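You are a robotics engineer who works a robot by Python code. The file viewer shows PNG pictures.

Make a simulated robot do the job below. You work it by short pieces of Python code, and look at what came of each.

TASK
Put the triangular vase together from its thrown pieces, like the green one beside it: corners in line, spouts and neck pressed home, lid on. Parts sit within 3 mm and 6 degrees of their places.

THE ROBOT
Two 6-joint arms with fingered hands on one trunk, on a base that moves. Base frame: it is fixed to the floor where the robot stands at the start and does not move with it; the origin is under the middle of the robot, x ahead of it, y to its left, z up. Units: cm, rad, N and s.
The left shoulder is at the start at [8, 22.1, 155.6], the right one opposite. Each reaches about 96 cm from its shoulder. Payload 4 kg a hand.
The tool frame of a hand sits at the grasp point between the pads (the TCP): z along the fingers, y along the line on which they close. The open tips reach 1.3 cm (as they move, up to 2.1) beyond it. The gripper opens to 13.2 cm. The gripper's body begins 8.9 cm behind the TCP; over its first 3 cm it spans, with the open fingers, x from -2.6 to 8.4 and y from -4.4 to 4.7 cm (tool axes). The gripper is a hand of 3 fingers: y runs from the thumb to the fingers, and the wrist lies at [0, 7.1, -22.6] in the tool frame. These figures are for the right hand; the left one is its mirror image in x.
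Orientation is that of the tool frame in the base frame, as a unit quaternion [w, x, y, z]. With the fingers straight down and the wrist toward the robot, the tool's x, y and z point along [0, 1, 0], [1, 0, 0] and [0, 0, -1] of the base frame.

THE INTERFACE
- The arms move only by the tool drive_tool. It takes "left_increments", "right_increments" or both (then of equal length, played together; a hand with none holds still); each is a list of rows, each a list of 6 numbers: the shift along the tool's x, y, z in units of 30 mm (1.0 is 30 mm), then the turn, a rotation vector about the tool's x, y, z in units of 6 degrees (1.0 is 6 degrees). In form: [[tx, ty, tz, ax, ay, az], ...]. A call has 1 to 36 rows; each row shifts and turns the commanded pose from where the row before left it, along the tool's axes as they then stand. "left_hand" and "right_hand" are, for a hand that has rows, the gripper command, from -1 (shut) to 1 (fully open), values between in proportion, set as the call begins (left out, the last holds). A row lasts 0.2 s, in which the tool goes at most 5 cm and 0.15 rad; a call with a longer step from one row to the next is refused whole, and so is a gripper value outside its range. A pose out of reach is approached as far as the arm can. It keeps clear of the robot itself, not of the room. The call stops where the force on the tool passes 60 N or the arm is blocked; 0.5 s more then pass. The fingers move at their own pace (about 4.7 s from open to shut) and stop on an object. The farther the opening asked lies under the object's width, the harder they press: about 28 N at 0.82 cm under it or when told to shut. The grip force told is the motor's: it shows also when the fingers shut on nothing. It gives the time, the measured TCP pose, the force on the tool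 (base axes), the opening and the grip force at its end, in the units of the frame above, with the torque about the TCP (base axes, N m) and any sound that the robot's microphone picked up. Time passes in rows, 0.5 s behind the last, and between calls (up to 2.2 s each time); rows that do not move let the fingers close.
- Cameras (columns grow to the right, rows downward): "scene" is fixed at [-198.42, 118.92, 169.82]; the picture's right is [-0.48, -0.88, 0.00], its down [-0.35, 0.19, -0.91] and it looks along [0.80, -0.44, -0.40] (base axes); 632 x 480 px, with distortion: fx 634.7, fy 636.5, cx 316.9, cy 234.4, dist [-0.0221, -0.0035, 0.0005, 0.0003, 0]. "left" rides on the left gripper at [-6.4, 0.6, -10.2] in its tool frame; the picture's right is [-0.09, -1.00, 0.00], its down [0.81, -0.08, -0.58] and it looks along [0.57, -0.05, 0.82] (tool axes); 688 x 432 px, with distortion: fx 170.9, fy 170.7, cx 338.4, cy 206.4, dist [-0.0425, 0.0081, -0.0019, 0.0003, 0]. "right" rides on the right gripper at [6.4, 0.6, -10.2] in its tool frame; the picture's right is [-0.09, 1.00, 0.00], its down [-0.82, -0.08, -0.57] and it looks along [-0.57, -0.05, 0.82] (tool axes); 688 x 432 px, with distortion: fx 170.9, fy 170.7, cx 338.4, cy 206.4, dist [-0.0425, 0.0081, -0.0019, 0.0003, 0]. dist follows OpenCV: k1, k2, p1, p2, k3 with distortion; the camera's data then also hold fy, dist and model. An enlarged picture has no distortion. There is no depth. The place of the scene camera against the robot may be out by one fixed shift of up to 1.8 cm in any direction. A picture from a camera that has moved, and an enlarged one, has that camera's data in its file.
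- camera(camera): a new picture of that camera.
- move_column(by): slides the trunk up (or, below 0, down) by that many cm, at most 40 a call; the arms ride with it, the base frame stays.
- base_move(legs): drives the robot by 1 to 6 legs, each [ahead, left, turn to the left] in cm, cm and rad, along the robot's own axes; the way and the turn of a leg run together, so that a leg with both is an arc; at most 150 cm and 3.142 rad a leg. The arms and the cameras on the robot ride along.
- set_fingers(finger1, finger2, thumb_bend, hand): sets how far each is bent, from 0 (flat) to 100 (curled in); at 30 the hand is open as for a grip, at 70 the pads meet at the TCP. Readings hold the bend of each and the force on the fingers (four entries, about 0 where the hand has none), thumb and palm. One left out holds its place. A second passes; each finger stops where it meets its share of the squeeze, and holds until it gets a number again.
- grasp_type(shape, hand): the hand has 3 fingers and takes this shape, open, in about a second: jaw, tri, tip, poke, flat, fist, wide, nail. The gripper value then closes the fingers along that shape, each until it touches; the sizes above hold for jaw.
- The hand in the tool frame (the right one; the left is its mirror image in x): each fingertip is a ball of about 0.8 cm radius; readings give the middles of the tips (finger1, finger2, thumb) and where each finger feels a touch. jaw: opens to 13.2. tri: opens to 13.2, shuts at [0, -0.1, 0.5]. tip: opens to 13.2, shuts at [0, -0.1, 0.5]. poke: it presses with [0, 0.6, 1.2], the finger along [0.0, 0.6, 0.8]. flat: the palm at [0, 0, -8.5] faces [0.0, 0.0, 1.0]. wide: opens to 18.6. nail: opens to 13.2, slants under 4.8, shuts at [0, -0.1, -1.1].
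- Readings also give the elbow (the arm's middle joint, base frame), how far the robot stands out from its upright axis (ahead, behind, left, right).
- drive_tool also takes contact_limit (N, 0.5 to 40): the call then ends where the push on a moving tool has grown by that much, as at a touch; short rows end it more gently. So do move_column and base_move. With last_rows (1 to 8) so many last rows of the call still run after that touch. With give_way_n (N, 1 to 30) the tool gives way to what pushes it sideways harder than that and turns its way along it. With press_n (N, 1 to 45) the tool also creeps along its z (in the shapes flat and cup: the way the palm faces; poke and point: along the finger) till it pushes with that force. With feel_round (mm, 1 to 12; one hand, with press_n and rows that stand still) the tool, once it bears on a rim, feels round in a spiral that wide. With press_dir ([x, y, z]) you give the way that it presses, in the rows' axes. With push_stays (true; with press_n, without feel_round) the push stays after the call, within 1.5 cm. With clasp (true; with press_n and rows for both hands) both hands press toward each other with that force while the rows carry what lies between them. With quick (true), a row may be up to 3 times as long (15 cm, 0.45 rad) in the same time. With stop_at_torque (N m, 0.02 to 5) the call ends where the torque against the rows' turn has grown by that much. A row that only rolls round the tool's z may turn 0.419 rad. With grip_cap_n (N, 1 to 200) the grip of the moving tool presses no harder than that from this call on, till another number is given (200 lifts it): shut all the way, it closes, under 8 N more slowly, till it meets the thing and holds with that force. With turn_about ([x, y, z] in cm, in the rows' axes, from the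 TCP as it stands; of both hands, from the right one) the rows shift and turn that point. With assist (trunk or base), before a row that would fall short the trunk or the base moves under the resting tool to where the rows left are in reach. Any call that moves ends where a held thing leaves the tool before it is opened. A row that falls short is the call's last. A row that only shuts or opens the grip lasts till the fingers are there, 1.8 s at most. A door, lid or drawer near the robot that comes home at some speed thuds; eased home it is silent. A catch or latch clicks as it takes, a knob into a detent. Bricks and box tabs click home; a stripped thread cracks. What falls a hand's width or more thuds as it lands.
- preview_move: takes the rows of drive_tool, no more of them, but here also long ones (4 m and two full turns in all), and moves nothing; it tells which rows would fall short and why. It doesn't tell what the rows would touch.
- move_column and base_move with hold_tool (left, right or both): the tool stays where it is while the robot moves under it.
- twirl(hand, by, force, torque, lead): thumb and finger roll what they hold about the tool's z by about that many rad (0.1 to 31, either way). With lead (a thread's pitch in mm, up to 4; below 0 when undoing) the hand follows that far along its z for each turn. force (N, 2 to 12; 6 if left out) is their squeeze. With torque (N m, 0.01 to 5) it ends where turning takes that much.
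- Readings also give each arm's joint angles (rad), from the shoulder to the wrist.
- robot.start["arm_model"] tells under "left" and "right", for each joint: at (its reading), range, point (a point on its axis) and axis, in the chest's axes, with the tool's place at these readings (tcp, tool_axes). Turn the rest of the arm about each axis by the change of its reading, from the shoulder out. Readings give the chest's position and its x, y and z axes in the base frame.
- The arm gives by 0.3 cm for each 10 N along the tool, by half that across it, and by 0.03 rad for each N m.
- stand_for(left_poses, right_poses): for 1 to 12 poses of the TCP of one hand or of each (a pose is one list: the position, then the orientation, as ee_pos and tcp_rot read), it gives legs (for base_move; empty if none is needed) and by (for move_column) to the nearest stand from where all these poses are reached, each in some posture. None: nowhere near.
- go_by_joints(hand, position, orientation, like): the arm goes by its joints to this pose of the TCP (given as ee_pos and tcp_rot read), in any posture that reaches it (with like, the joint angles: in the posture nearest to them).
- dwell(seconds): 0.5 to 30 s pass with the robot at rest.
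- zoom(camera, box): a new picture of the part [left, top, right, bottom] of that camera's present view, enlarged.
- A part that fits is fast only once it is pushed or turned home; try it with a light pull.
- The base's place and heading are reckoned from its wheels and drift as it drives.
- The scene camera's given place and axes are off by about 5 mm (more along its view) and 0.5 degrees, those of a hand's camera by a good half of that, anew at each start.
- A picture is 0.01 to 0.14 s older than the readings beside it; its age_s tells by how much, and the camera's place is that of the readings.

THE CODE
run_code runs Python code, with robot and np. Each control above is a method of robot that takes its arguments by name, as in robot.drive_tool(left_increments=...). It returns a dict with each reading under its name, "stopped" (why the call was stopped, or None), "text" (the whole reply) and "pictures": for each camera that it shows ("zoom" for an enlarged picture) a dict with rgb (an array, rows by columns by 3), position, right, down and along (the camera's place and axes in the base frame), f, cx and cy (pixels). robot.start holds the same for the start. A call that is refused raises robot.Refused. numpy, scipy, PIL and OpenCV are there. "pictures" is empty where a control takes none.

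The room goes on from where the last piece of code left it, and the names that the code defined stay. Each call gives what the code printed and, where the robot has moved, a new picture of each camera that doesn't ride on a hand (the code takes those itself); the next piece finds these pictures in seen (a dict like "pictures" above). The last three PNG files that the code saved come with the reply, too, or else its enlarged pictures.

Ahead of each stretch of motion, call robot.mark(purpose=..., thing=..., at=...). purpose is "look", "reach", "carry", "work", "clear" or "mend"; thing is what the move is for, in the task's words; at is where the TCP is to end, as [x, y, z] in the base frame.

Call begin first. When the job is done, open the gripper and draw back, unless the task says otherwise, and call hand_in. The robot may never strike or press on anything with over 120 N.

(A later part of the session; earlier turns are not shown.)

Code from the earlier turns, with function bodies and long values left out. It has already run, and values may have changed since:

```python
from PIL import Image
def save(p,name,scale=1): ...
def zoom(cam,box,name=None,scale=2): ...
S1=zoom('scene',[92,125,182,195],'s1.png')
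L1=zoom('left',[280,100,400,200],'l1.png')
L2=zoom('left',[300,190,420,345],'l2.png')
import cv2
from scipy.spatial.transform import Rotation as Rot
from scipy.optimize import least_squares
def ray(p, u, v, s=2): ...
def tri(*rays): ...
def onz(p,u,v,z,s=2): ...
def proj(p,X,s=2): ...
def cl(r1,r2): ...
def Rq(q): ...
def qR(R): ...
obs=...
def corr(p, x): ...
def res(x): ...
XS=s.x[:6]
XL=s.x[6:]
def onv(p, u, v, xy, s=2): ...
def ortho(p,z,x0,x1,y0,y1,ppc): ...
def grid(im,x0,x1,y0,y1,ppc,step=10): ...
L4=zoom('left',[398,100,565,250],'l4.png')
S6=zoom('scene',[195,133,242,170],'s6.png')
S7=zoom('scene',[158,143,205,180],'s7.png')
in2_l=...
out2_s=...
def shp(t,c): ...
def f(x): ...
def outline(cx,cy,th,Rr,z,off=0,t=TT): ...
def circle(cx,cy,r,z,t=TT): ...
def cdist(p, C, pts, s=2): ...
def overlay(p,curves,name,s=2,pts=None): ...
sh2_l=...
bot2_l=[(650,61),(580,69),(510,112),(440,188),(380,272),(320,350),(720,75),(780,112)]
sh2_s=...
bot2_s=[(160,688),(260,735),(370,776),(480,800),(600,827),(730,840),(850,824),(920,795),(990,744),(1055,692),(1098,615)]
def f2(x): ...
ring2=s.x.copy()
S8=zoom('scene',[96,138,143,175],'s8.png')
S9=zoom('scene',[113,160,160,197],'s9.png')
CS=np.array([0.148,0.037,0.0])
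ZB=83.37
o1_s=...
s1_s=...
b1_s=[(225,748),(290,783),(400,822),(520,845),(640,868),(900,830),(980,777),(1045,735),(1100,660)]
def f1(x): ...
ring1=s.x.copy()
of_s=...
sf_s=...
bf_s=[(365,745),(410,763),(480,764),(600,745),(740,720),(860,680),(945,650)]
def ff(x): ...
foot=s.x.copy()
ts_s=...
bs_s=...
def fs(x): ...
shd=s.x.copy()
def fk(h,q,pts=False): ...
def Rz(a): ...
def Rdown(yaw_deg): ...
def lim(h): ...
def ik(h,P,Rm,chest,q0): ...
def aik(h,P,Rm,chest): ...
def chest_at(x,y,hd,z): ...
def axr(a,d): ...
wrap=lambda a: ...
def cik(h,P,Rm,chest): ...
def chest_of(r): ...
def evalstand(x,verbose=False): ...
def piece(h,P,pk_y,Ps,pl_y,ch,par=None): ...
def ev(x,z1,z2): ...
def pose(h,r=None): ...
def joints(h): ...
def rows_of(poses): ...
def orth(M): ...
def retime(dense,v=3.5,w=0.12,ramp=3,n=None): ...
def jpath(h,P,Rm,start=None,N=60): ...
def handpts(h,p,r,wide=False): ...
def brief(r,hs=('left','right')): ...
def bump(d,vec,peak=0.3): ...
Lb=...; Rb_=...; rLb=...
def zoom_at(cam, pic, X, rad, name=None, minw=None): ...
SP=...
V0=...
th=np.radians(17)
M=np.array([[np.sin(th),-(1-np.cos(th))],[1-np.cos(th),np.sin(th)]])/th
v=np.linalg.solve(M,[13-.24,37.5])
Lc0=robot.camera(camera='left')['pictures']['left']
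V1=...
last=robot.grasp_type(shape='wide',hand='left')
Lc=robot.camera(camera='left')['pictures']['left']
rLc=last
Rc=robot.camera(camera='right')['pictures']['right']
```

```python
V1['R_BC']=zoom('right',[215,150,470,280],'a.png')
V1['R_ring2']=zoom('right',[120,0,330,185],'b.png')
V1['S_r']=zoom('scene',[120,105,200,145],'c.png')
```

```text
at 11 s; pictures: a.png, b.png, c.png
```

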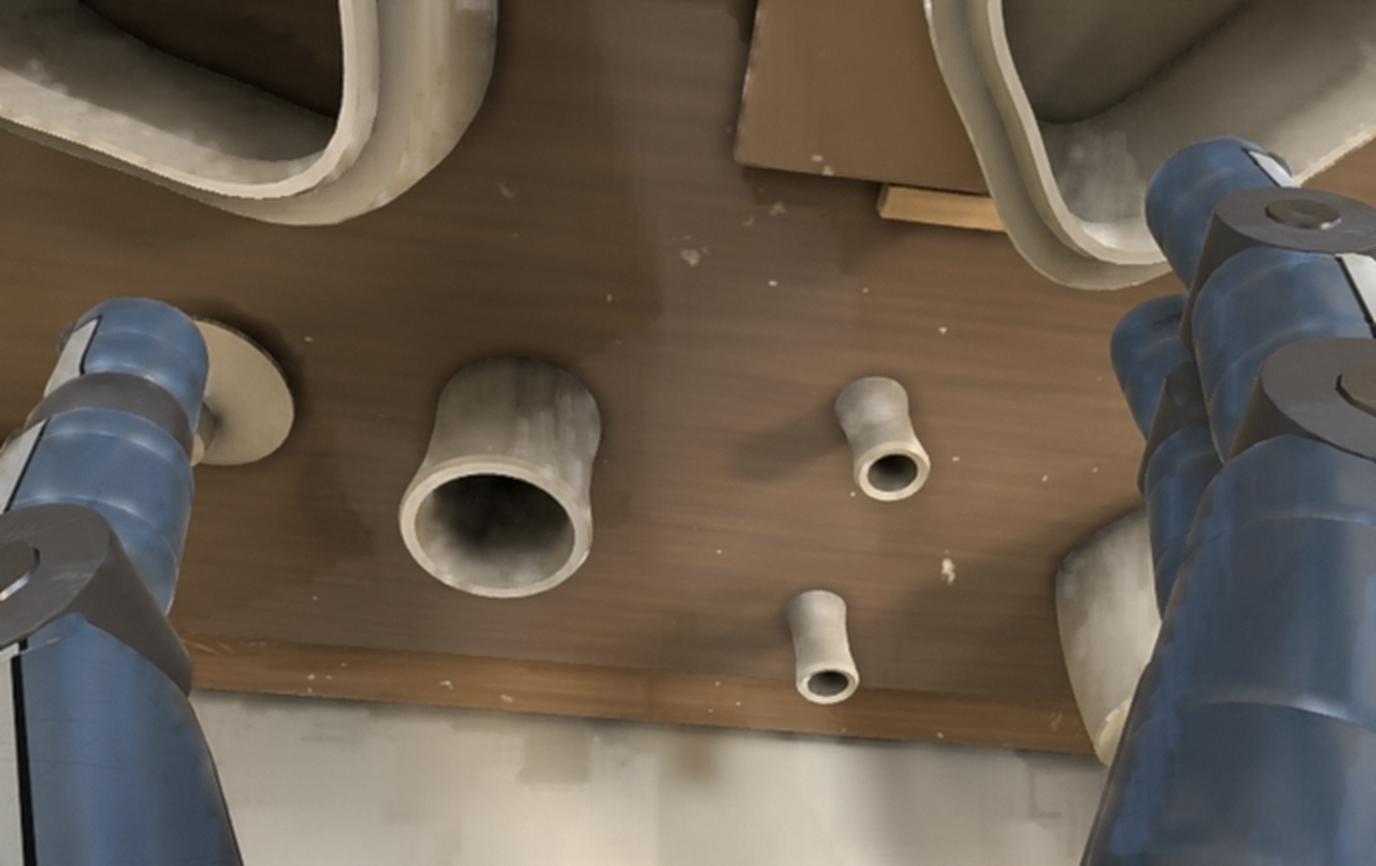

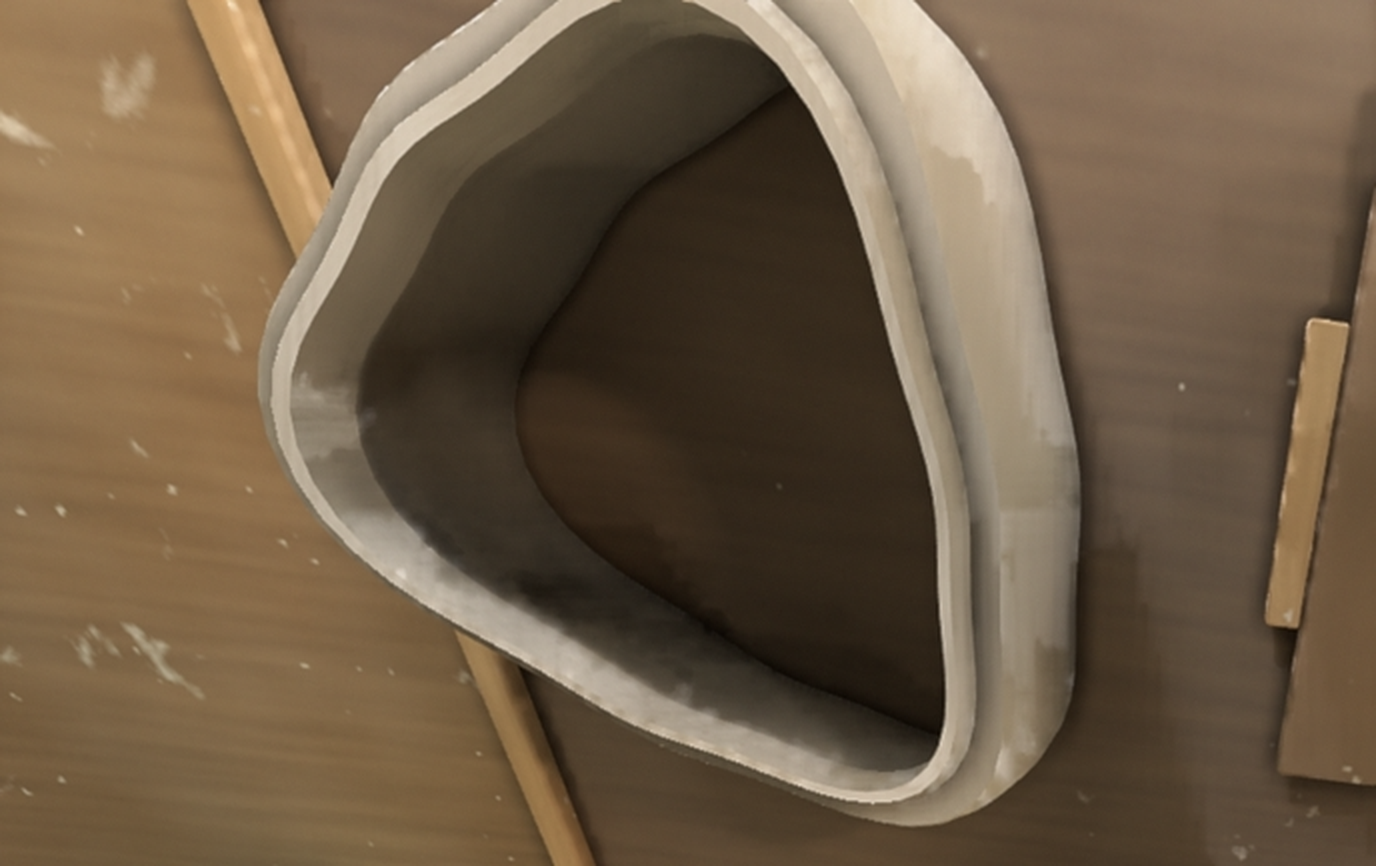

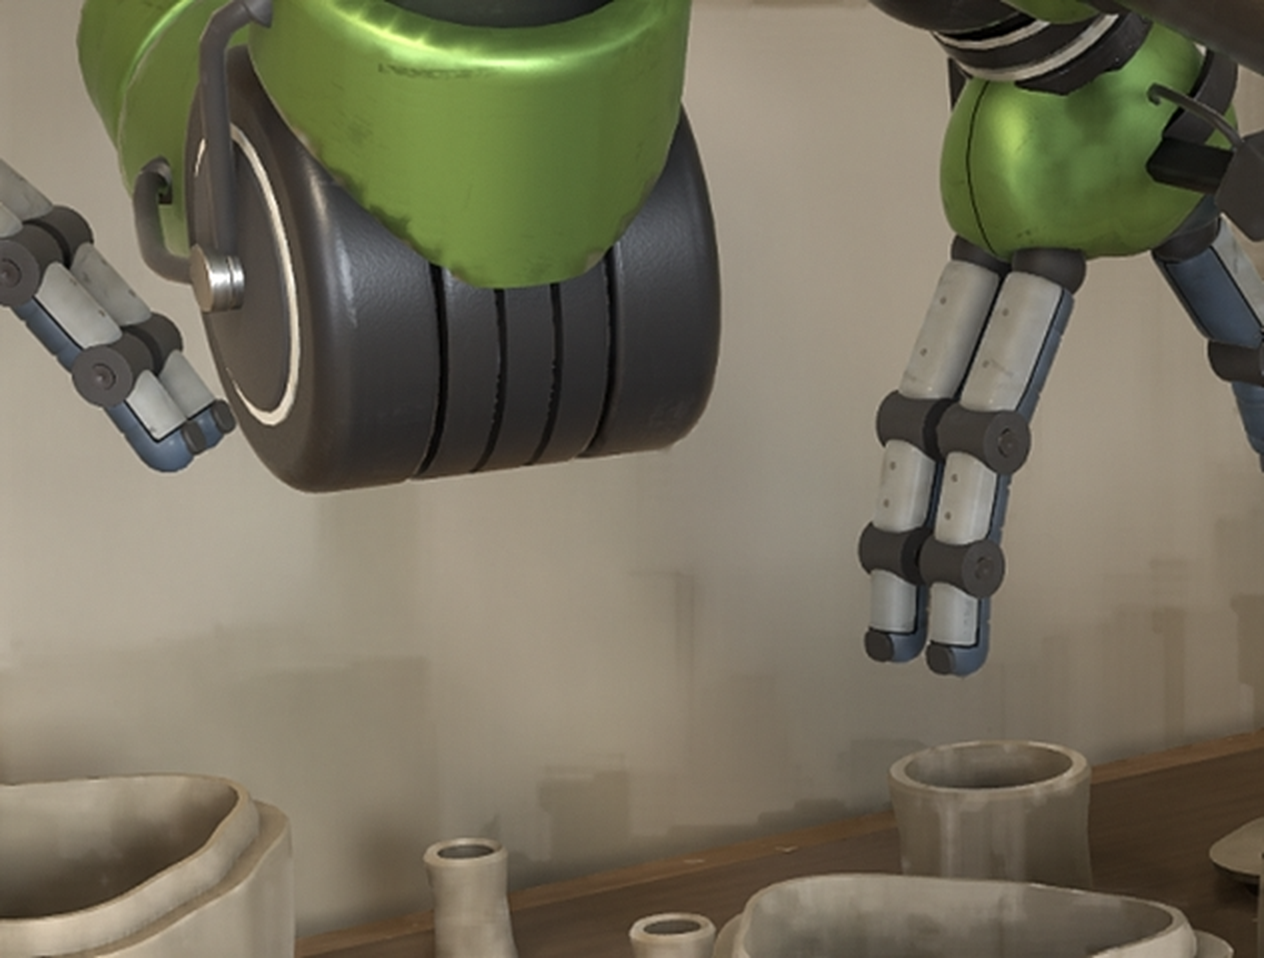

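```python
from scipy.ndimage import map_coordinates,gaussian_filter
TT=np.linspace(0,2*np.pi,241)
def outline(cx,cy,th,Rr,z,off=0,t=TT):
    r=Rr*shp(t,CS)+off
    return np.c_[cx+r*np.cos(t+th),cy+r*np.sin(t+th),np.full(len(t),z)]
def circle(cx,cy,r,z,t=TT[::2]): return np.c_[cx+r*np.cos(t),cy+r*np.sin(t),np.full(len(t),z)]
def cdist(p,C,pts,s=2,normals=False):
    uv=proj(p,C,s);pts=np.asarray(pts,float);a=uv[:-1];ab=uv[1:]-a;l=(ab**2).sum(1)+1e-12
    q=pts[:,None]-a[None];t=np.clip((q*ab).sum(2)/l,0,1);d=q-t[...,None]*ab;n=(d**2).sum(2);i=n.argmin(1);j=np.arange(len(pts))
    nn=np.c_[-ab[i,1],ab[i,0]]/np.sqrt(l[i])[:,None]
    if normals: return nn
    return (q[j,i]*nn).sum(1)/s/p['f']*((C[i]-p['position'])@p['along'])
def snap(p,pts,nn,w=5,s=2,sig=0.8):
    g=gaussian_filter(p['rgb'].astype(float).mean(2),sig);pts=np.asarray(pts,float);ts=np.arange(-w-1,w+1.01,0.25)
    Q=(pts[:,None]+ts[None,:,None]*nn[:,None]+0.5)/s-0.5
    I=map_coordinates(g,[Q[...,1],Q[...,0]],order=3,mode='nearest');G=np.abs(np.gradient(I,axis=1))[:,4:-4];ts=ts[4:-4]
    k=G.argmax(1);ok=(k>0)&(k<len(ts)-1)
    return pts+np.where(ok,ts[k],0)[:,None]*nn,ok,G.max(1)*4*s
def overlay(p,curves,name,s=2):
    im=cv2.resize(p['rgb'],None,fx=s,fy=s,interpolation=cv2.INTER_CUBIC)
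    cols=[(255,0,0),(0,255,0),(0,128,255),(255,0,255),(255,255,0),(0,255,255)]
    for i,C in enumerate(curves):
        C=np.atleast_2d(C);C=C[(C-p['position'])@p['along']>0.5]
        if not len(C): continue
        uv=proj(p,C,s)
        for q in uv[::2] if len(uv)>100 else uv:
            if np.all(np.abs(q)<1e4): cv2.circle(im,(int(round(q[0]*8)),int(round(q[1]*8))),11,cols[i%6],-1,cv2.LINE_AA,3)
    Image.fromarray(im).save(name)
PR={};PV={}
def par(n,v,sg=None,mean=None):
    PV[n]=np.atleast_1d(np.array(v,float))
    if sg is not None: PR[n]=(PV[n].copy() if mean is None else np.array(mean,float),np.array(sg,float))
par('scene',XS,[.008]*3+[1.5]*3,np.zeros(6));par('left',XL,[.004]*3+[.2]*3,np.zeros(6));par('right',np.zeros(6),[.004]*3+[.2]*3);par('drift',[0,0,0],[1,1,.02])
par('foot',foot[:3]);par('ring1',ring1[:3]);par('ring2',ring2[:3]);par('shd',shd[:3]);par('zb',ZB);par('zf',84.28)
# Ri, Ro, ht, Rs, hs, Rb
par('gfoot',[5.42,5.73,6.37,6.69,5.48,4.93]);par('gring1',[6.42,6.74,8.09,7.67,7.2,6.62]);par('gring2',[5.70,6.02,7.4,6.95,6.51,7.73]);par('gshd',[6.14,3.31,7.05,5.23,4.13,4.1])
for k in SP: par(k,SP[k][:2])
par('hsp',3.48);par('hneck',5.25);par('lid',[79,26.7]);par('glid',[2.9,1.0,3.9]);par('cs',CS);par('off',[0,0],[.5,.5]);par('mark',[77.6,54.6])
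def view(p,cam,stn,P=None):
    P=P or PV;x=P[cam]+(P[stn] if stn else 0);q=corr(p,x)
    if stn and stn.startswith('o'):
        Rm=Rz(P['drift'][2])
        for k in ('right','down','along'): q[k]=Rm@q[k]
        q['position']=old2new(q['position'],P)
    return q
def old2new(X,P): return Rz(P['drift'][2])@(X-[60,40,0])+[60+P['drift'][0],40+P['drift'][1],0]
def feat(n,P):
    o,f=n.split('.') if '.' in n else (n,'')
    if o in ('foot','ring1','ring2'):
        g=P['g'+o];z=P['zf' if o=='foot' else 'zb'][0];of=P['off']
        Rr,h,off={'in':(g[0],g[2],of[0]),'out':(g[1],g[2],of[1]),'seat':(g[3],g[4],0),'bot':(g[5],0,0)}[f];return outline(*P[o],Rr-off,z+h,off)
    z=P['zb'][0]
    if o=='shd':
        g=P['gshd'];cx,cy,th=P[o]
        if f=='top': return outline(cx,cy,th,g[0],z+g[1])
        if f=='bot': return outline(cx,cy,th,g[2],z)
        if f=='c': return np.array([cx,cy,z+g[5]])
        if f=='cin': return circle(cx,cy,P['rcol'][0],z+g[5])
        a=th+int(f[1])*2*np.pi/3;return np.array([cx+g[3]*np.cos(a),cy+g[3]*np.sin(a),z+g[4]])
    if o in 'ABC': return np.r_[P[o],z+P['hsp']]
    if o=='neck': return np.r_[P[o],z+P['hneck']] if f=='' else circle(*P[o],P['rneck'][0],z+P['hneck'][0])
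    if o=='lid': return np.r_[P[o],z+P['glid'][2]] if f=='' else circle(*P[o],P['glid'][0],z+P['glid'][1])
    if o=='mark': return np.r_[P[o],z]
par('rcol',1.7);par('rneck',2.45)
OB=[]
def add(p,cam,stn,n,pts,sg=0.04):
    if stn and stn not in PV: par(stn,np.zeros(6),[.002]*3+[.06]*3)
    OB.append([p,cam,stn,n,np.array(pts,float),sg])
for p,uv,X in obs: add(p,'scene',None,('old',X),uv,0.1)
Pl,Rl=pose('left',rLb);add(V0['S_top'],'scene',None,('old',Pl+Rl@[0,-7.5,.4]),(338,752),0.1)
Pl,Rl=pose('left',rLc);add(V1['S_r'],'scene',None,('new',Pl+Rl@[-1.2,10.2,-1.22]),(167,445),0.1)
Pl,Rl=pose('right',rLc);add(V1['S_r'],'scene',None,('new',Pl+Rl@[1.2,7.4,.5]),(959,649),0.1);add(V1['S_r'],'scene',None,('new',Pl+Rl@[-1.2,7.4,.5]),(897,636),0.1)
for p,n,pts in [(S6,'ring2.out',out2_s),(S6,'ring2.seat',sh2_s),(S6,'ring2.bot',bot2_s),(S8,'ring1.out',o1_s),(S8,'ring1.seat',s1_s),(S8,'ring1.bot',b1_s),(S7,'foot.out',of_s),(S7,'foot.seat',sf_s),(S7,'foot.bot',bf_s),(S9,'shd.top',ts_s),(S9,'shd.bot',bs_s),
   (S7,'lid.rim',[(1022,150),(1032,167),(1060,179),(1100,186)]),(S6,'lid.rim',[(61,408),(72,425),(100,436),(140,443)])]: add(p,'scene',None,n,pts,0.06)
for p,n,pts in [(S9,'shd.p2',(303,294)),(S9,'shd.p1',(883,211)),(S9,'shd.p0',(724,395)),(S9,'shd.c',(636,301)),(S6,'A',(388,156)),(S7,'C',(138,270)),(V1['S_r'],'B',(465,851)),(V1['S_r'],'C',(672,926)),(V1['S_r'],'neck',(989,766)),(S1,'mark',(733,477))]: add(p,'scene',None,n,pts,0.03)
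for p,n,pts in [(L1,'A',(533,248)),(L2,'B',(505,350)),(L2,'C',(716,408)),(L2,'mark',(606,387)),(L1,'lid',(757,597)),(L4,'ring2.in',in2_l),(L4,'ring2.seat',sh2_l),(L4,'ring2.bot',bot2_l),
   (L2,'neck.in',[(560,160),(575,131),(605,127),(650,147),(677,195),(665,230),(630,239),(585,212)]),(L1,'lid.rim',[(812,409),(740,435),(693,530),(715,625),(835,692),(915,655),(954,565),(920,465)])]: add(p,'left','o0',n,pts)
add(V0['Lb_lid'],'left','o1','lid',(688,467));add(V0['Lb_lid'],'left','o1','lid.rim',[(670,244),(750,272),(786,355),(765,440),(640,550),(560,571),(480,540),(443,460),(480,340),(570,268)])
for p,n,pts in [(V1['L_ring1'],'C',(337,542)),(V1['L_ring1'],'B',(582,693)),(V1['L_ring1'],'neck.in',[(135,752),(150,733),(185,729),(235,745),(265,780),(250,800),(215,804),(160,783)]),
   (V1['L_ring1'],'ring1.in',[(690,160),(640,172),(603,215),(588,280),(582,350),(579,420),(594,490),(603,550),(625,587),(680,613),(740,611),(820,594),(880,579),(950,547),(1030,510),(1068,470),(1073,425),(1045,378),(990,327),(930,270),(860,232),(800,197),(750,172)]),
   (V1['L_ring1'],'ring1.seat',[(575,140),(555,200),(549,290),(543,380),(555,450),(570,520),(590,572),(670,85),(740,99),(810,140),(1100,355),(1123,420),(1105,468)]),
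   (V1['L_shd'],'shd.p2',(937,130)),(V1['L_shd'],'shd.p1',(703,330)),(V1['L_shd'],'shd.cin',[(705,25),(675,45),(667,90),(690,155),(730,197),(765,206),(795,185),(803,145),(785,85),(750,42)]),
   (V1['L_shd'],'shd.top',[(515,10),(545,120),(595,235),(650,345),(690,398),(750,418),(820,395),(895,355),(960,287),(1015,215),(1021,135)]),(V1['L_shd'],'shd.bot',[(800,447),(870,426),(950,385),(1020,315),(1075,245),(1083,170),(1050,85)]),
   (V1['L_shd'],'foot.in',[(330,485),(290,505),(262,550),(243,600),(241,660),(255,710),(300,752),(360,781),(385,505),(450,565),(520,640),(580,715),(620,780)]),(V1['L_shd'],'foot.seat',[(330,425),(290,450),(420,460),(480,517),(550,600),(615,680),(665,765),(683,810)])]: add(p,'left','n0',n,pts)
for p,n,pts in [(V1['R_BC'],'C',(893,473)),(V1['R_BC'],'B',(828,683)),(V1['R_BC'],'mark',(948,570)),(V1['R_BC'],'neck.in',[(415,525),(440,488),(490,474),(545,490),(576,535),(555,573),(500,590),(440,570)]),(V1['R_BC'],'lid.rim',[(205,322),(265,355),(294,410),(275,450),(225,465)]),
   (V1['R_foot'],'shd.p1',(855,598)),(V1['R_foot'],'shd.p2',(1033,709)),(V1['R_foot'],'shd.p0',(1311,365)),(V1['R_foot'],'shd.cin',[(977,610),(1000,568),(1050,528),(1100,510),(1132,525),(1110,575),(1050,618),(1000,630)]),
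   (V1['R_foot'],'foot.in',[(217,420),(228,350),(260,297),(310,260),(370,242),(460,244),(550,241),(620,265),(690,290),(745,322),(761,370),(740,435),(680,505),(600,587),(520,657),(320,763),(282,745),(258,690),(230,610),(220,520)]),
   (V1['R_foot'],'foot.seat',[(149,400),(162,310),(205,235),(275,189),(350,175),(450,178),(540,174),(620,198),(700,232),(770,268),(799,330),(160,490),(170,590),(205,690),(240,770),(300,793)]),
   (V1['R_foot'],'shd.top',[(745,635),(765,580),(850,515),(780,690),(830,728),(930,755),(1060,380),(1330,260)]),(V1['R_foot'],'shd.bot',[(625,610),(650,660),(720,712),(760,460),(900,365),(1050,287),(1180,232)]),
   (V1['R_ring2'],'ring2.in',[(560,33),(470,103),(400,160),(350,250),(305,330),(290,400),(305,465),(350,530),(430,595),(540,665),(680,733),(790,775),(870,791),(925,770),(944,720),(940,600),(930,480),(895,360),(865,240),(820,130),(760,48)]),
   (V1['R_ring2'],'ring2.seat',[(450,35),(385,88),(335,185),(280,295),(259,370),(270,430)]),(V1['R_ring2'],'ring2.bot',[(1080,500),(1076,650),(1055,740),(1050,340),(1025,190),(980,80)])]: add(p,'right','n1',n,pts)
def resid(P,per=False):
    global CS
    CS=P['cs'];out=[];cache={}
    for p,cam,stn,n,pts,sg in OB:
        if id(p) not in cache: cache[id(p)]=view(p,cam,stn,P)
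        q=cache[id(p)]
        X=(old2new(n[1],P) if n[0]=='old' else n[1]) if isinstance(n,tuple) else (n(P) if callable(n) else feat(n,P))
        r=cdist(q,X,pts) if X.ndim==2 else (proj(q,X)[0]-pts)/2/q['f']*((X-q['position'])@q['along'])
        out.append(r if per else r/sg)
    return out
def solve(names=None,show=True):
    names=names or list(PV);sz=np.cumsum([0]+[len(PV[n]) for n in names])
    def un(x):
        P=dict(PV);P.update({n:x[a:b] for n,a,b in zip(names,sz[:-1],sz[1:])});return P
    def f(x):
        P=un(x);return np.concatenate(resid(P)+[(P[n]-PR[n][0])/PR[n][1] for n in names if n in PR])
    s=least_squares(f,np.concatenate([PV[n] for n in names]),loss='soft_l1',f_scale=2,x_scale='jac',max_nfev=25)
    PV.update(un(s.x.copy()));resid(PV);sd=np.sqrt(np.abs(np.diag(np.linalg.pinv(s.jac.T@s.jac))))
    if show:
        for n,a,b in zip(names,sz[:-1],sz[1:]):
            if show is True or n in show: print(n,np.round(PV[n],4).tolist(),'+-',sd[a:b])
import time;t0=time.time()
solve(show=False)
for o in OB:
    if o[4].ndim==2:
        q=view(*o[:3]);o[4]=snap(o[0],o[4],cdist(q,feat(o[3],PV),o[4],normals=True),w=4)[0]
solve();print(time.time()-t0)
for o,r in zip(OB,resid(PV,True)): print(o[1],o[2],o[3] if isinstance(o[3],str) else o[3][0],'rms %.3f'%np.sqrt((r**2).mean()),end=' | ')
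```

```text
scene [0.0005, -0.0051, -0.0097, 1.4972, 1.5871, 1.9803] +- [0.001 0.002 0.001 0.632 0.246 0.594]
left [-0.0055, -0.0006, 0.0013, 0.2126, -0.0195, -0.2599] +- [0.002 0.002 0.002 0.063 0.067 0.075]
right [-0.0011, 0.0013, -0.0023, 0.1821, -0.0177, -0.282] +- [0.002 0.002 0.002 0.106 0.095 0.094]
drift [-0.022, 0.8528, 0.0107] +- [0.145 0.12  0.003]
foot [55.0417, 45.962, 2.3666] +- [0.1   0.062 0.003]
ring1 [71.902, 66.6876, 3.094] +- [0.095 0.059 0.004]
ring2 [62.0256, 25.6471, 3.0041] +- [0.13  0.09  0.003]
shd [48.8689, 65.4048, 3.1526] +- [0.091 0.065 0.003]
zb [83.4304] +- [0.059]
zf [84.2652] +- [0.084]
gfoot [5.4228, 5.7382, 6.3639, 6.6619, 5.4543, 4.9398] +- [0.015 0.031 0.066 0.018 0.067 0.127]
gring1 [6.4357, 6.7073, 8.0013, 7.6781, 7.113, 6.6617] +- [0.022 0.032 0.034 0.025 0.033 0.05 ]
gring2 [5.7072, 6.0012, 7.3925, 6.9283, 6.4796, 7.6867] +- [0.016 0.032 0.029 0.02  0.029 0.023]
gshd [6.1184, 3.3583, 6.9878, 5.1845, 4.137, 4.1205] +- [0.018 0.024 0.021 0.018 0.025 0.026]
A [84.3097, 22.5111] +- [0.158 0.109]
B [81.1806, 51.905] +- [0.113 0.072]
C [71.1758, 48.7191] +- [0.105 0.062]
neck [76.5602, 37.7535] +- [0.119 0.077]
hsp [3.4649] +- [0.026]
hneck [5.3311] +- [0.029]
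lid [78.6046, 27.6919] +- [0.138 0.093]
glid [2.9486, 1.038, 3.8317] +- [0.011 0.034 0.064]
cs [0.1488, 0.0392, -0.0004] +- [0.001 0.001 0.001]
off [0.0169, 0.037] +- [0.046 0.156]
mark [77.0144, 55.6079] +- [0.11  0.068]
rcol [1.6245] +- [0.009]
rneck [2.3465] +- [0.013]
o0 [0.0009, -0.0, -0.0008, 0.0011, 0.0017, -0.089] +- [0.002 0.002 0.002 0.055 0.056 0.063]
o1 [0.0001, 0.0011, 0.0003, 0.0304, 0.005, -0.0048] +- [0.002 0.002 0.002 0.059 0.058 0.058]
n0 [-0.0024, -0.0012, 0.0008, -0.0137, -0.0084, 0.0643] +- [0.002 0.002 0.002 0.054 0.056 0.061]
n1 [-0.0003, 0.0003, -0.0006, 0.015, -0.0016, -0.0211] +- [0.002 0.002 0.002 0.059 0.058 0.06 ]
47.16936182975769
scene None old rms 0.058 | scene None old rms 0.029 | scene None old rms 0.025 | scene None old rms 0.058 | scene None old rms 0.055 | scene None old rms 0.069 | scene None old rms 0.041 | scene None new rms 0.060 | scene None new rms 0.041 | scene None new rms 0.009 | scene None ring2.out rms 0.043 | scene None ring2.seat rms 0.027 | scene None ring2.bot rms 0.025 | scene None ring1.out rms 0.039 | scene None ring1.seat rms 0.044 | scene None ring1.bot rms 0.033 | scene None foot.out rms 0.036 | scene None foot.seat rms 0.047 | scene None foot.bot rms 0.007 | scene None shd.top rms 0.025 | scene None shd.bot rms 0.036 | scene None lid.rim rms 0.014 | scene None lid.rim rms 0.007 | scene None shd.p2 rms 0.024 | scene None shd.p1 rms 0.031 | scene None shd.p0 rms 0.002 | scene None shd.c rms 0.011 | scene None A rms 0.005 | scene None C rms 0.002 | scene None B rms 0.012 | scene None C rms 0.009 | scene None neck rms 0.015 | scene None mark rms 0.044 | left o0 A rms 0.009 | left o0 B rms 0.014 | left o0 C rms 0.012 | left o0 mark rms 0.028 | left o0 lid rms 0.025 | left o0 ring2.in rms 0.045 | left o0 ring2.seat rms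 0.051 | left o0 ring2.bot rms 0.040 | left o0 neck.in rms 0.082 | left o0 lid.rim rms 0.010 | left o1 lid rms 0.011 | left o1 lid.rim rms 0.027 | left n0 C rms 0.013 | left n0 B rms 0.010 | left n0 neck.in rms 0.067 | left n0 ring1.in rms 0.020 | left n0 ring1.seat rms 0.037 | left n0 shd.p2 rms 0.060 | left n0 shd.p1 rms 0.083 | left n0 shd.cin rms 0.015 | left n0 shd.top rms 0.066 | left n0 shd.bot rms 0.013 | left n0 foot.in rms 0.018 | left n0 foot.seat rms 0.059 | right n1 C rms 0.013 | right n1 B rms 0.018 | right n1 mark rms 0.033 | right n1 neck.in rms 0.035 | right n1 lid.rim rms 0.012 | right n1 shd.p1 rms 0.035 | right n1 shd.p2 rms 0.005 | right n1 shd.p0 rms 0.019 | right n1 shd.cin rms 0.011 | right n1 foot.in rms 0.022 | right n1 foot.seat rms 0.040 | right n1 shd.top rms 0.020 | right n1 shd.bot rms 0.008 | right n1 ring2.in rms 0.024 | right n1 ring2.seat rms 0.046 | right n1 ring2.bot rms 0.040 |
at 11 s; pictures: none, as the robot has not moved
```

```python
from scipy.spatial.transform import Slerp
def dirv(deg): return np.array([np.cos(np.radians(deg)),np.sin(np.radians(deg))])
def cpath(h,way,R1=None,blend=3.0,rot=(0,1),start=None):
    p0,r0=start or pose(h);W=[p0]+[np.array(w,float) for w in way];pts=[W[0]]
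    for i in range(1,len(W)-1):
        a,b,c=W[i-1],W[i],W[i+1];la=np.linalg.norm(b-a);lc=np.linalg.norm(c-b)
        bl=blend[i-1] if hasattr(blend,'__len__') else blend
        A=b+(a-b)*min(bl/la,0.9 if i==1 else .5);C=b+(c-b)*min(bl/lc,0.9 if i==len(W)-2 else .5)
        pts+=[(1-t)**2*A+2*t*(1-t)*b+t*t*C for t in np.linspace(0,1,12)]
    pts=np.array(pts+[W[-1]]);S=np.r_[0,np.cumsum(np.linalg.norm(np.diff(pts,axis=0),axis=1)+1e-9)]
    s=np.linspace(0,1,120);P=np.array([np.interp(s*S[-1],S,pts[:,j]) for j in range(3)]).T
    u=np.clip((s-rot[0])/(rot[1]-rot[0]),0,1)
    Rs=Slerp([0,1],Rot.from_matrix([r0,r0 if R1 is None else R1]))(u).as_matrix()
    return list(zip(P,Rs))
def plan(left=None,right=None,v=3.0,w=0.11,n=None,ramp=3):
    D={h:d for h,d in (('left',left),('right',right)) if d is not None}
    n=n or max(len(retime(d,v,w,ramp)) for d in D.values())-1
    out={};ch=chest_of(last)
    for h,d in D.items():
        ps=retime(d,v,w,ramp,n);out[h+'_increments']=rows_of(ps);Q=[cik(h,*a,ch) for a in ps]
        print(h,n,'rows; min margin %.2f'%min(q[1] for q in Q),'max joint step %.2f'%np.abs(np.diff([q[0] for q in Q],axis=0)).max())
    return out
def run(rows,check=True,**kw):
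    global last
    if check:
        t=robot.preview_move(**rows)['text']
        if not t.startswith('every row'): print(t);raise RuntimeError('not in reach')
    last=robot.drive_tool(**rows,**kw);brief(last,[k.split('_')[0] for k in rows]);return last
def gv(gap,full=13.2): return float(2*gap/full-1)
def mark(purpose,thing,at): robot.mark(purpose=purpose,thing=thing,at=[round(float(a),1) for a in at])
y1=np.degrees(PV['ring1'][2])+60;G1=PV['ring1'][:2]-1.0*dirv(y1)
y2=np.degrees(PV['ring2'][2])-60;G2=PV['ring2'][:2]-0.9*dirv(y2)
mark('reach','lower ring of the vase',np.r_[G1,90])
run(plan(left=cpath('left',[np.r_[G1,101],np.r_[G1,95.5]],Rdown(y1),blend=4),right=cpath('right',[np.r_[G2,96.5]],Rdown(y2)),n=12),left_hand=gv(8,18.6),right_hand=gv(6.8))
Ld=robot.camera(camera='left')['pictures']['left'];save(Ld,'l.png',2)
S12=zoom('scene',[88,110,158,175],'s3.png')
```

```text
left 12 rows; min margin 0.49 max joint step 0.06
right 12 rows; min margin 0.09 max joint step 0.03
t 14.5 stopped None
  left [72.28 67.31 95.51] yaw 237.37 z [-0.004  0.001 -1.   ] F [-0.3, 0.0, -0.7] T [0.0, 0.01, -0.04] gap 8.05 grip 0.2 
     q [-0.314  0.471  1.203 -0.595 -1.3   -2.093] tips [[-1.22, 4.78, 0.53], [1.26, 4.74, 0.55], [0.02, -4.9, 0.41]] ff [0.0, 0.0, 0.0, 0.0, 0.0, 0.1]
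  right [62.46 24.82 96.48] yaw 112.37 z [ 0.004  0.003 -1.   ] F [0.1, 0.1, 0.0] T [0.04, 0.02, -0.01] gap 6.79 grip 0.0 
     q [-0.037 -0.087  1.965 -0.714 -1.775 -1.796] tips [[1.2, 4.25, 0.6], [-1.24, 4.19, 0.61], [-0.05, -4.3, 0.39]] ff [0.1, 0.1, 0.0, 0.0, 0.0, 0.1]
  extra {"left joints allow a turn about the tool's z of": [0.698, -1.571], "right joints allow a turn about the tool's z of": [0.349, -1.222]}
at 14 s; pictures: scene, l.png, s3.png
```

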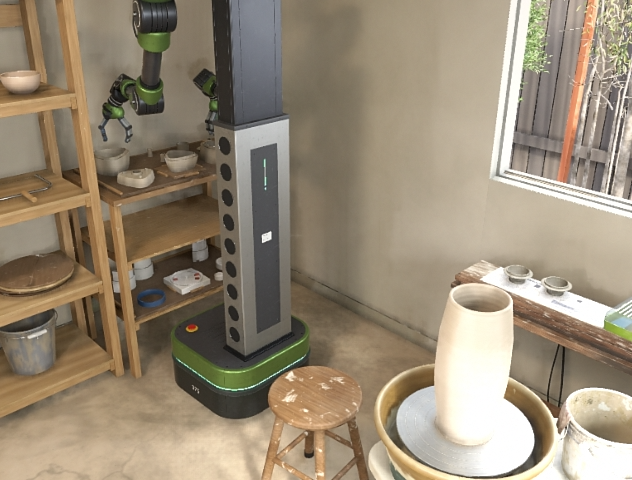

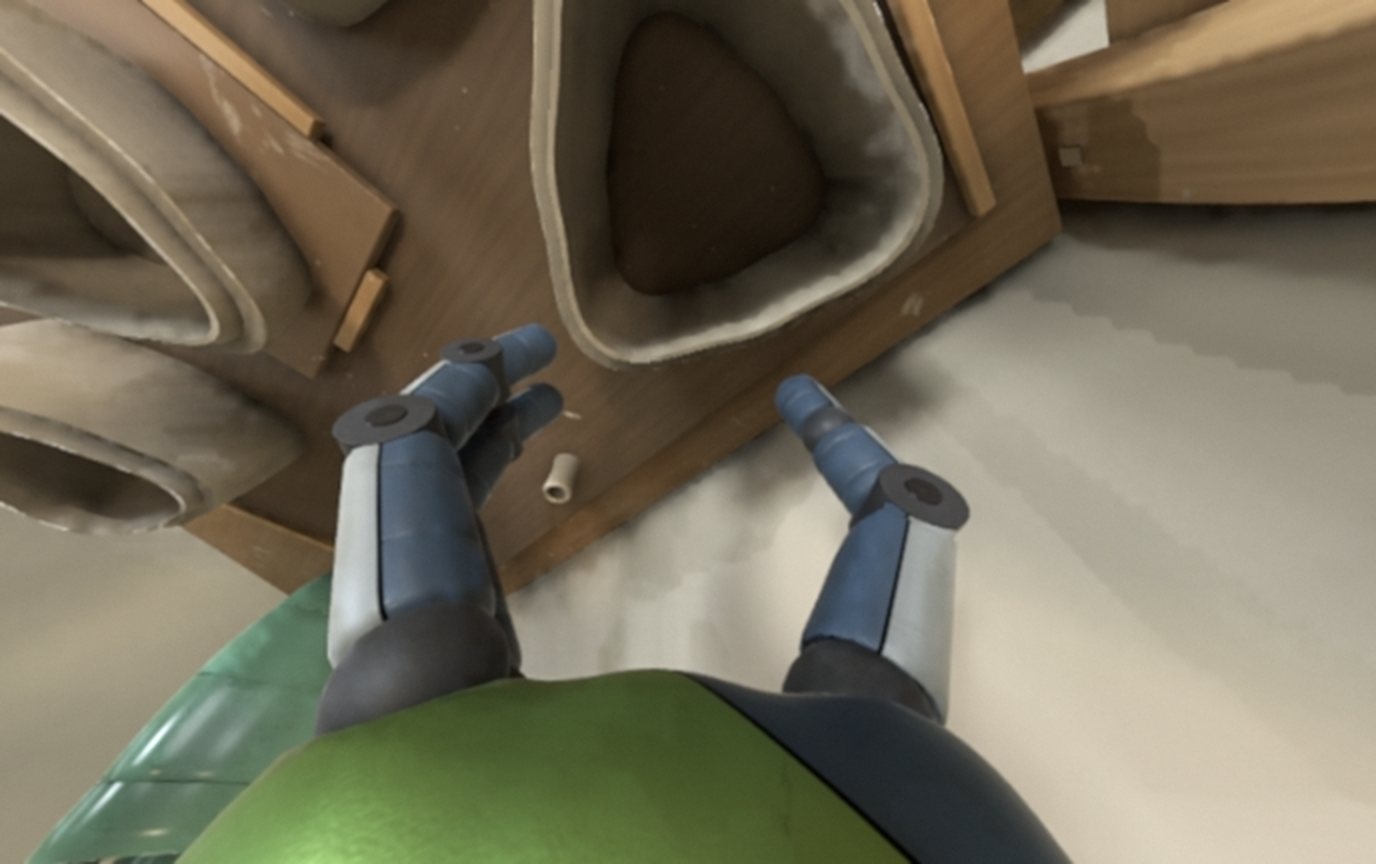

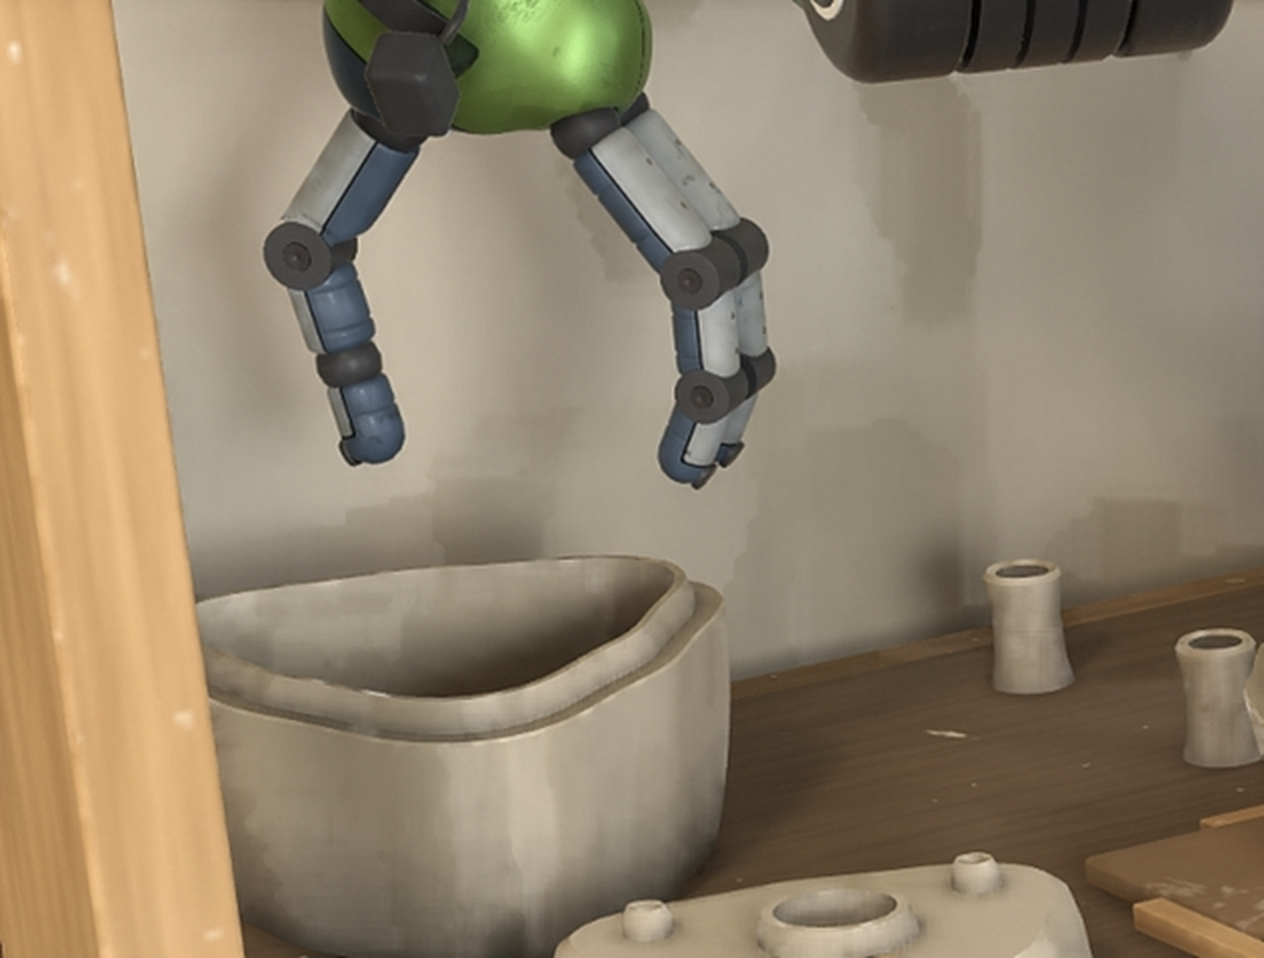

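```python
V2={}
V2['L']=zoom('left',[215,0,530,198],None);V2['S']=zoom('scene',[90,138,145,180],None)
Rd=robot.camera(camera='right')['pictures']['right']
allc=lambda:[feat(n,PV) for n in ('ring1.in','ring1.seat','foot.in','foot.seat','ring2.in','ring2.seat','shd.top','neck.in','lid.rim','A','B','C')]
overlay(view(V2['L'],'left',None),allc(),'a.png');overlay(view(V2['S'],'scene',None),allc(),'b.png');overlay(view(Rd,'right',None),allc(),'c.png')
print(last['text'])
```

```text
time: 14.5
left_ee_pos: [72.28, 67.31, 95.51]
left_tcp_rot: [0.0, 0.96, -0.281, -0.002]
left_ft_force: [-0.3, 0.0, -0.7]
left_torque: [0.0, 0.01, -0.04]
left_finger_gap: 8.05
left_gripper_force: 0.2
left_shape: wide
left_bend: [46.0, 46.0, 46.0]
left_finger forces: [0.0, 0.0, 0.0, 0.0, 0.0, 0.1]
left_fingertips: [[-1.22, 4.78, 0.53], [1.26, 4.74, 0.55], [0.02, -4.9, 0.41]]
left_joint angles: [-0.314, 0.471, 0.0, 1.203, -0.595, -1.3, -2.093]
left_elbow: [33.91, 61.28, 118.56]
right_ee_pos: [62.46, 24.82, 96.48]
right_tcp_rot: [0.002, -0.194, 0.981, 0.001]
right_ft_force: [0.1, 0.1, 0.0]
right_torque: [0.04, 0.02, -0.01]
right_finger_gap: 6.79
right_gripper_force: 0.0
right_shape: jaw
right_bend: [49.0, 49.0, 49.0]
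right_finger forces: [0.1, 0.1, 0.0, 0.0, 0.0, 0.1]
right_fingertips: [[1.2, 4.25, 0.6], [-1.24, 4.19, 0.61], [-0.05, -4.3, 0.39]]
right_joint angles: [-0.037, -0.087, 0.0, 1.965, -0.714, -1.775, -1.796]
right_elbow: [27.6, 19.75, 112.5]
left joints allow a turn about the tool's z of: [0.698, -1.571]
right joints allow a turn about the tool's z of: [0.349, -1.222]
trunk travel left (down, up): [-75.3, 8.7]
robot x, y, heading: [12.69, 37.96, 0.313]
stands out: [72.4, 29.0, 31.0, 35.4]
chest position: [13.16, 37.97, 150.01]
chest axes: [[0.9509, 0.3096, -0.0024], [-0.3096, 0.9509, 0.0004], [0.0024, 0.0003, 1.0]]
at 14 s; pictures: a.png, b.png, c.png
```

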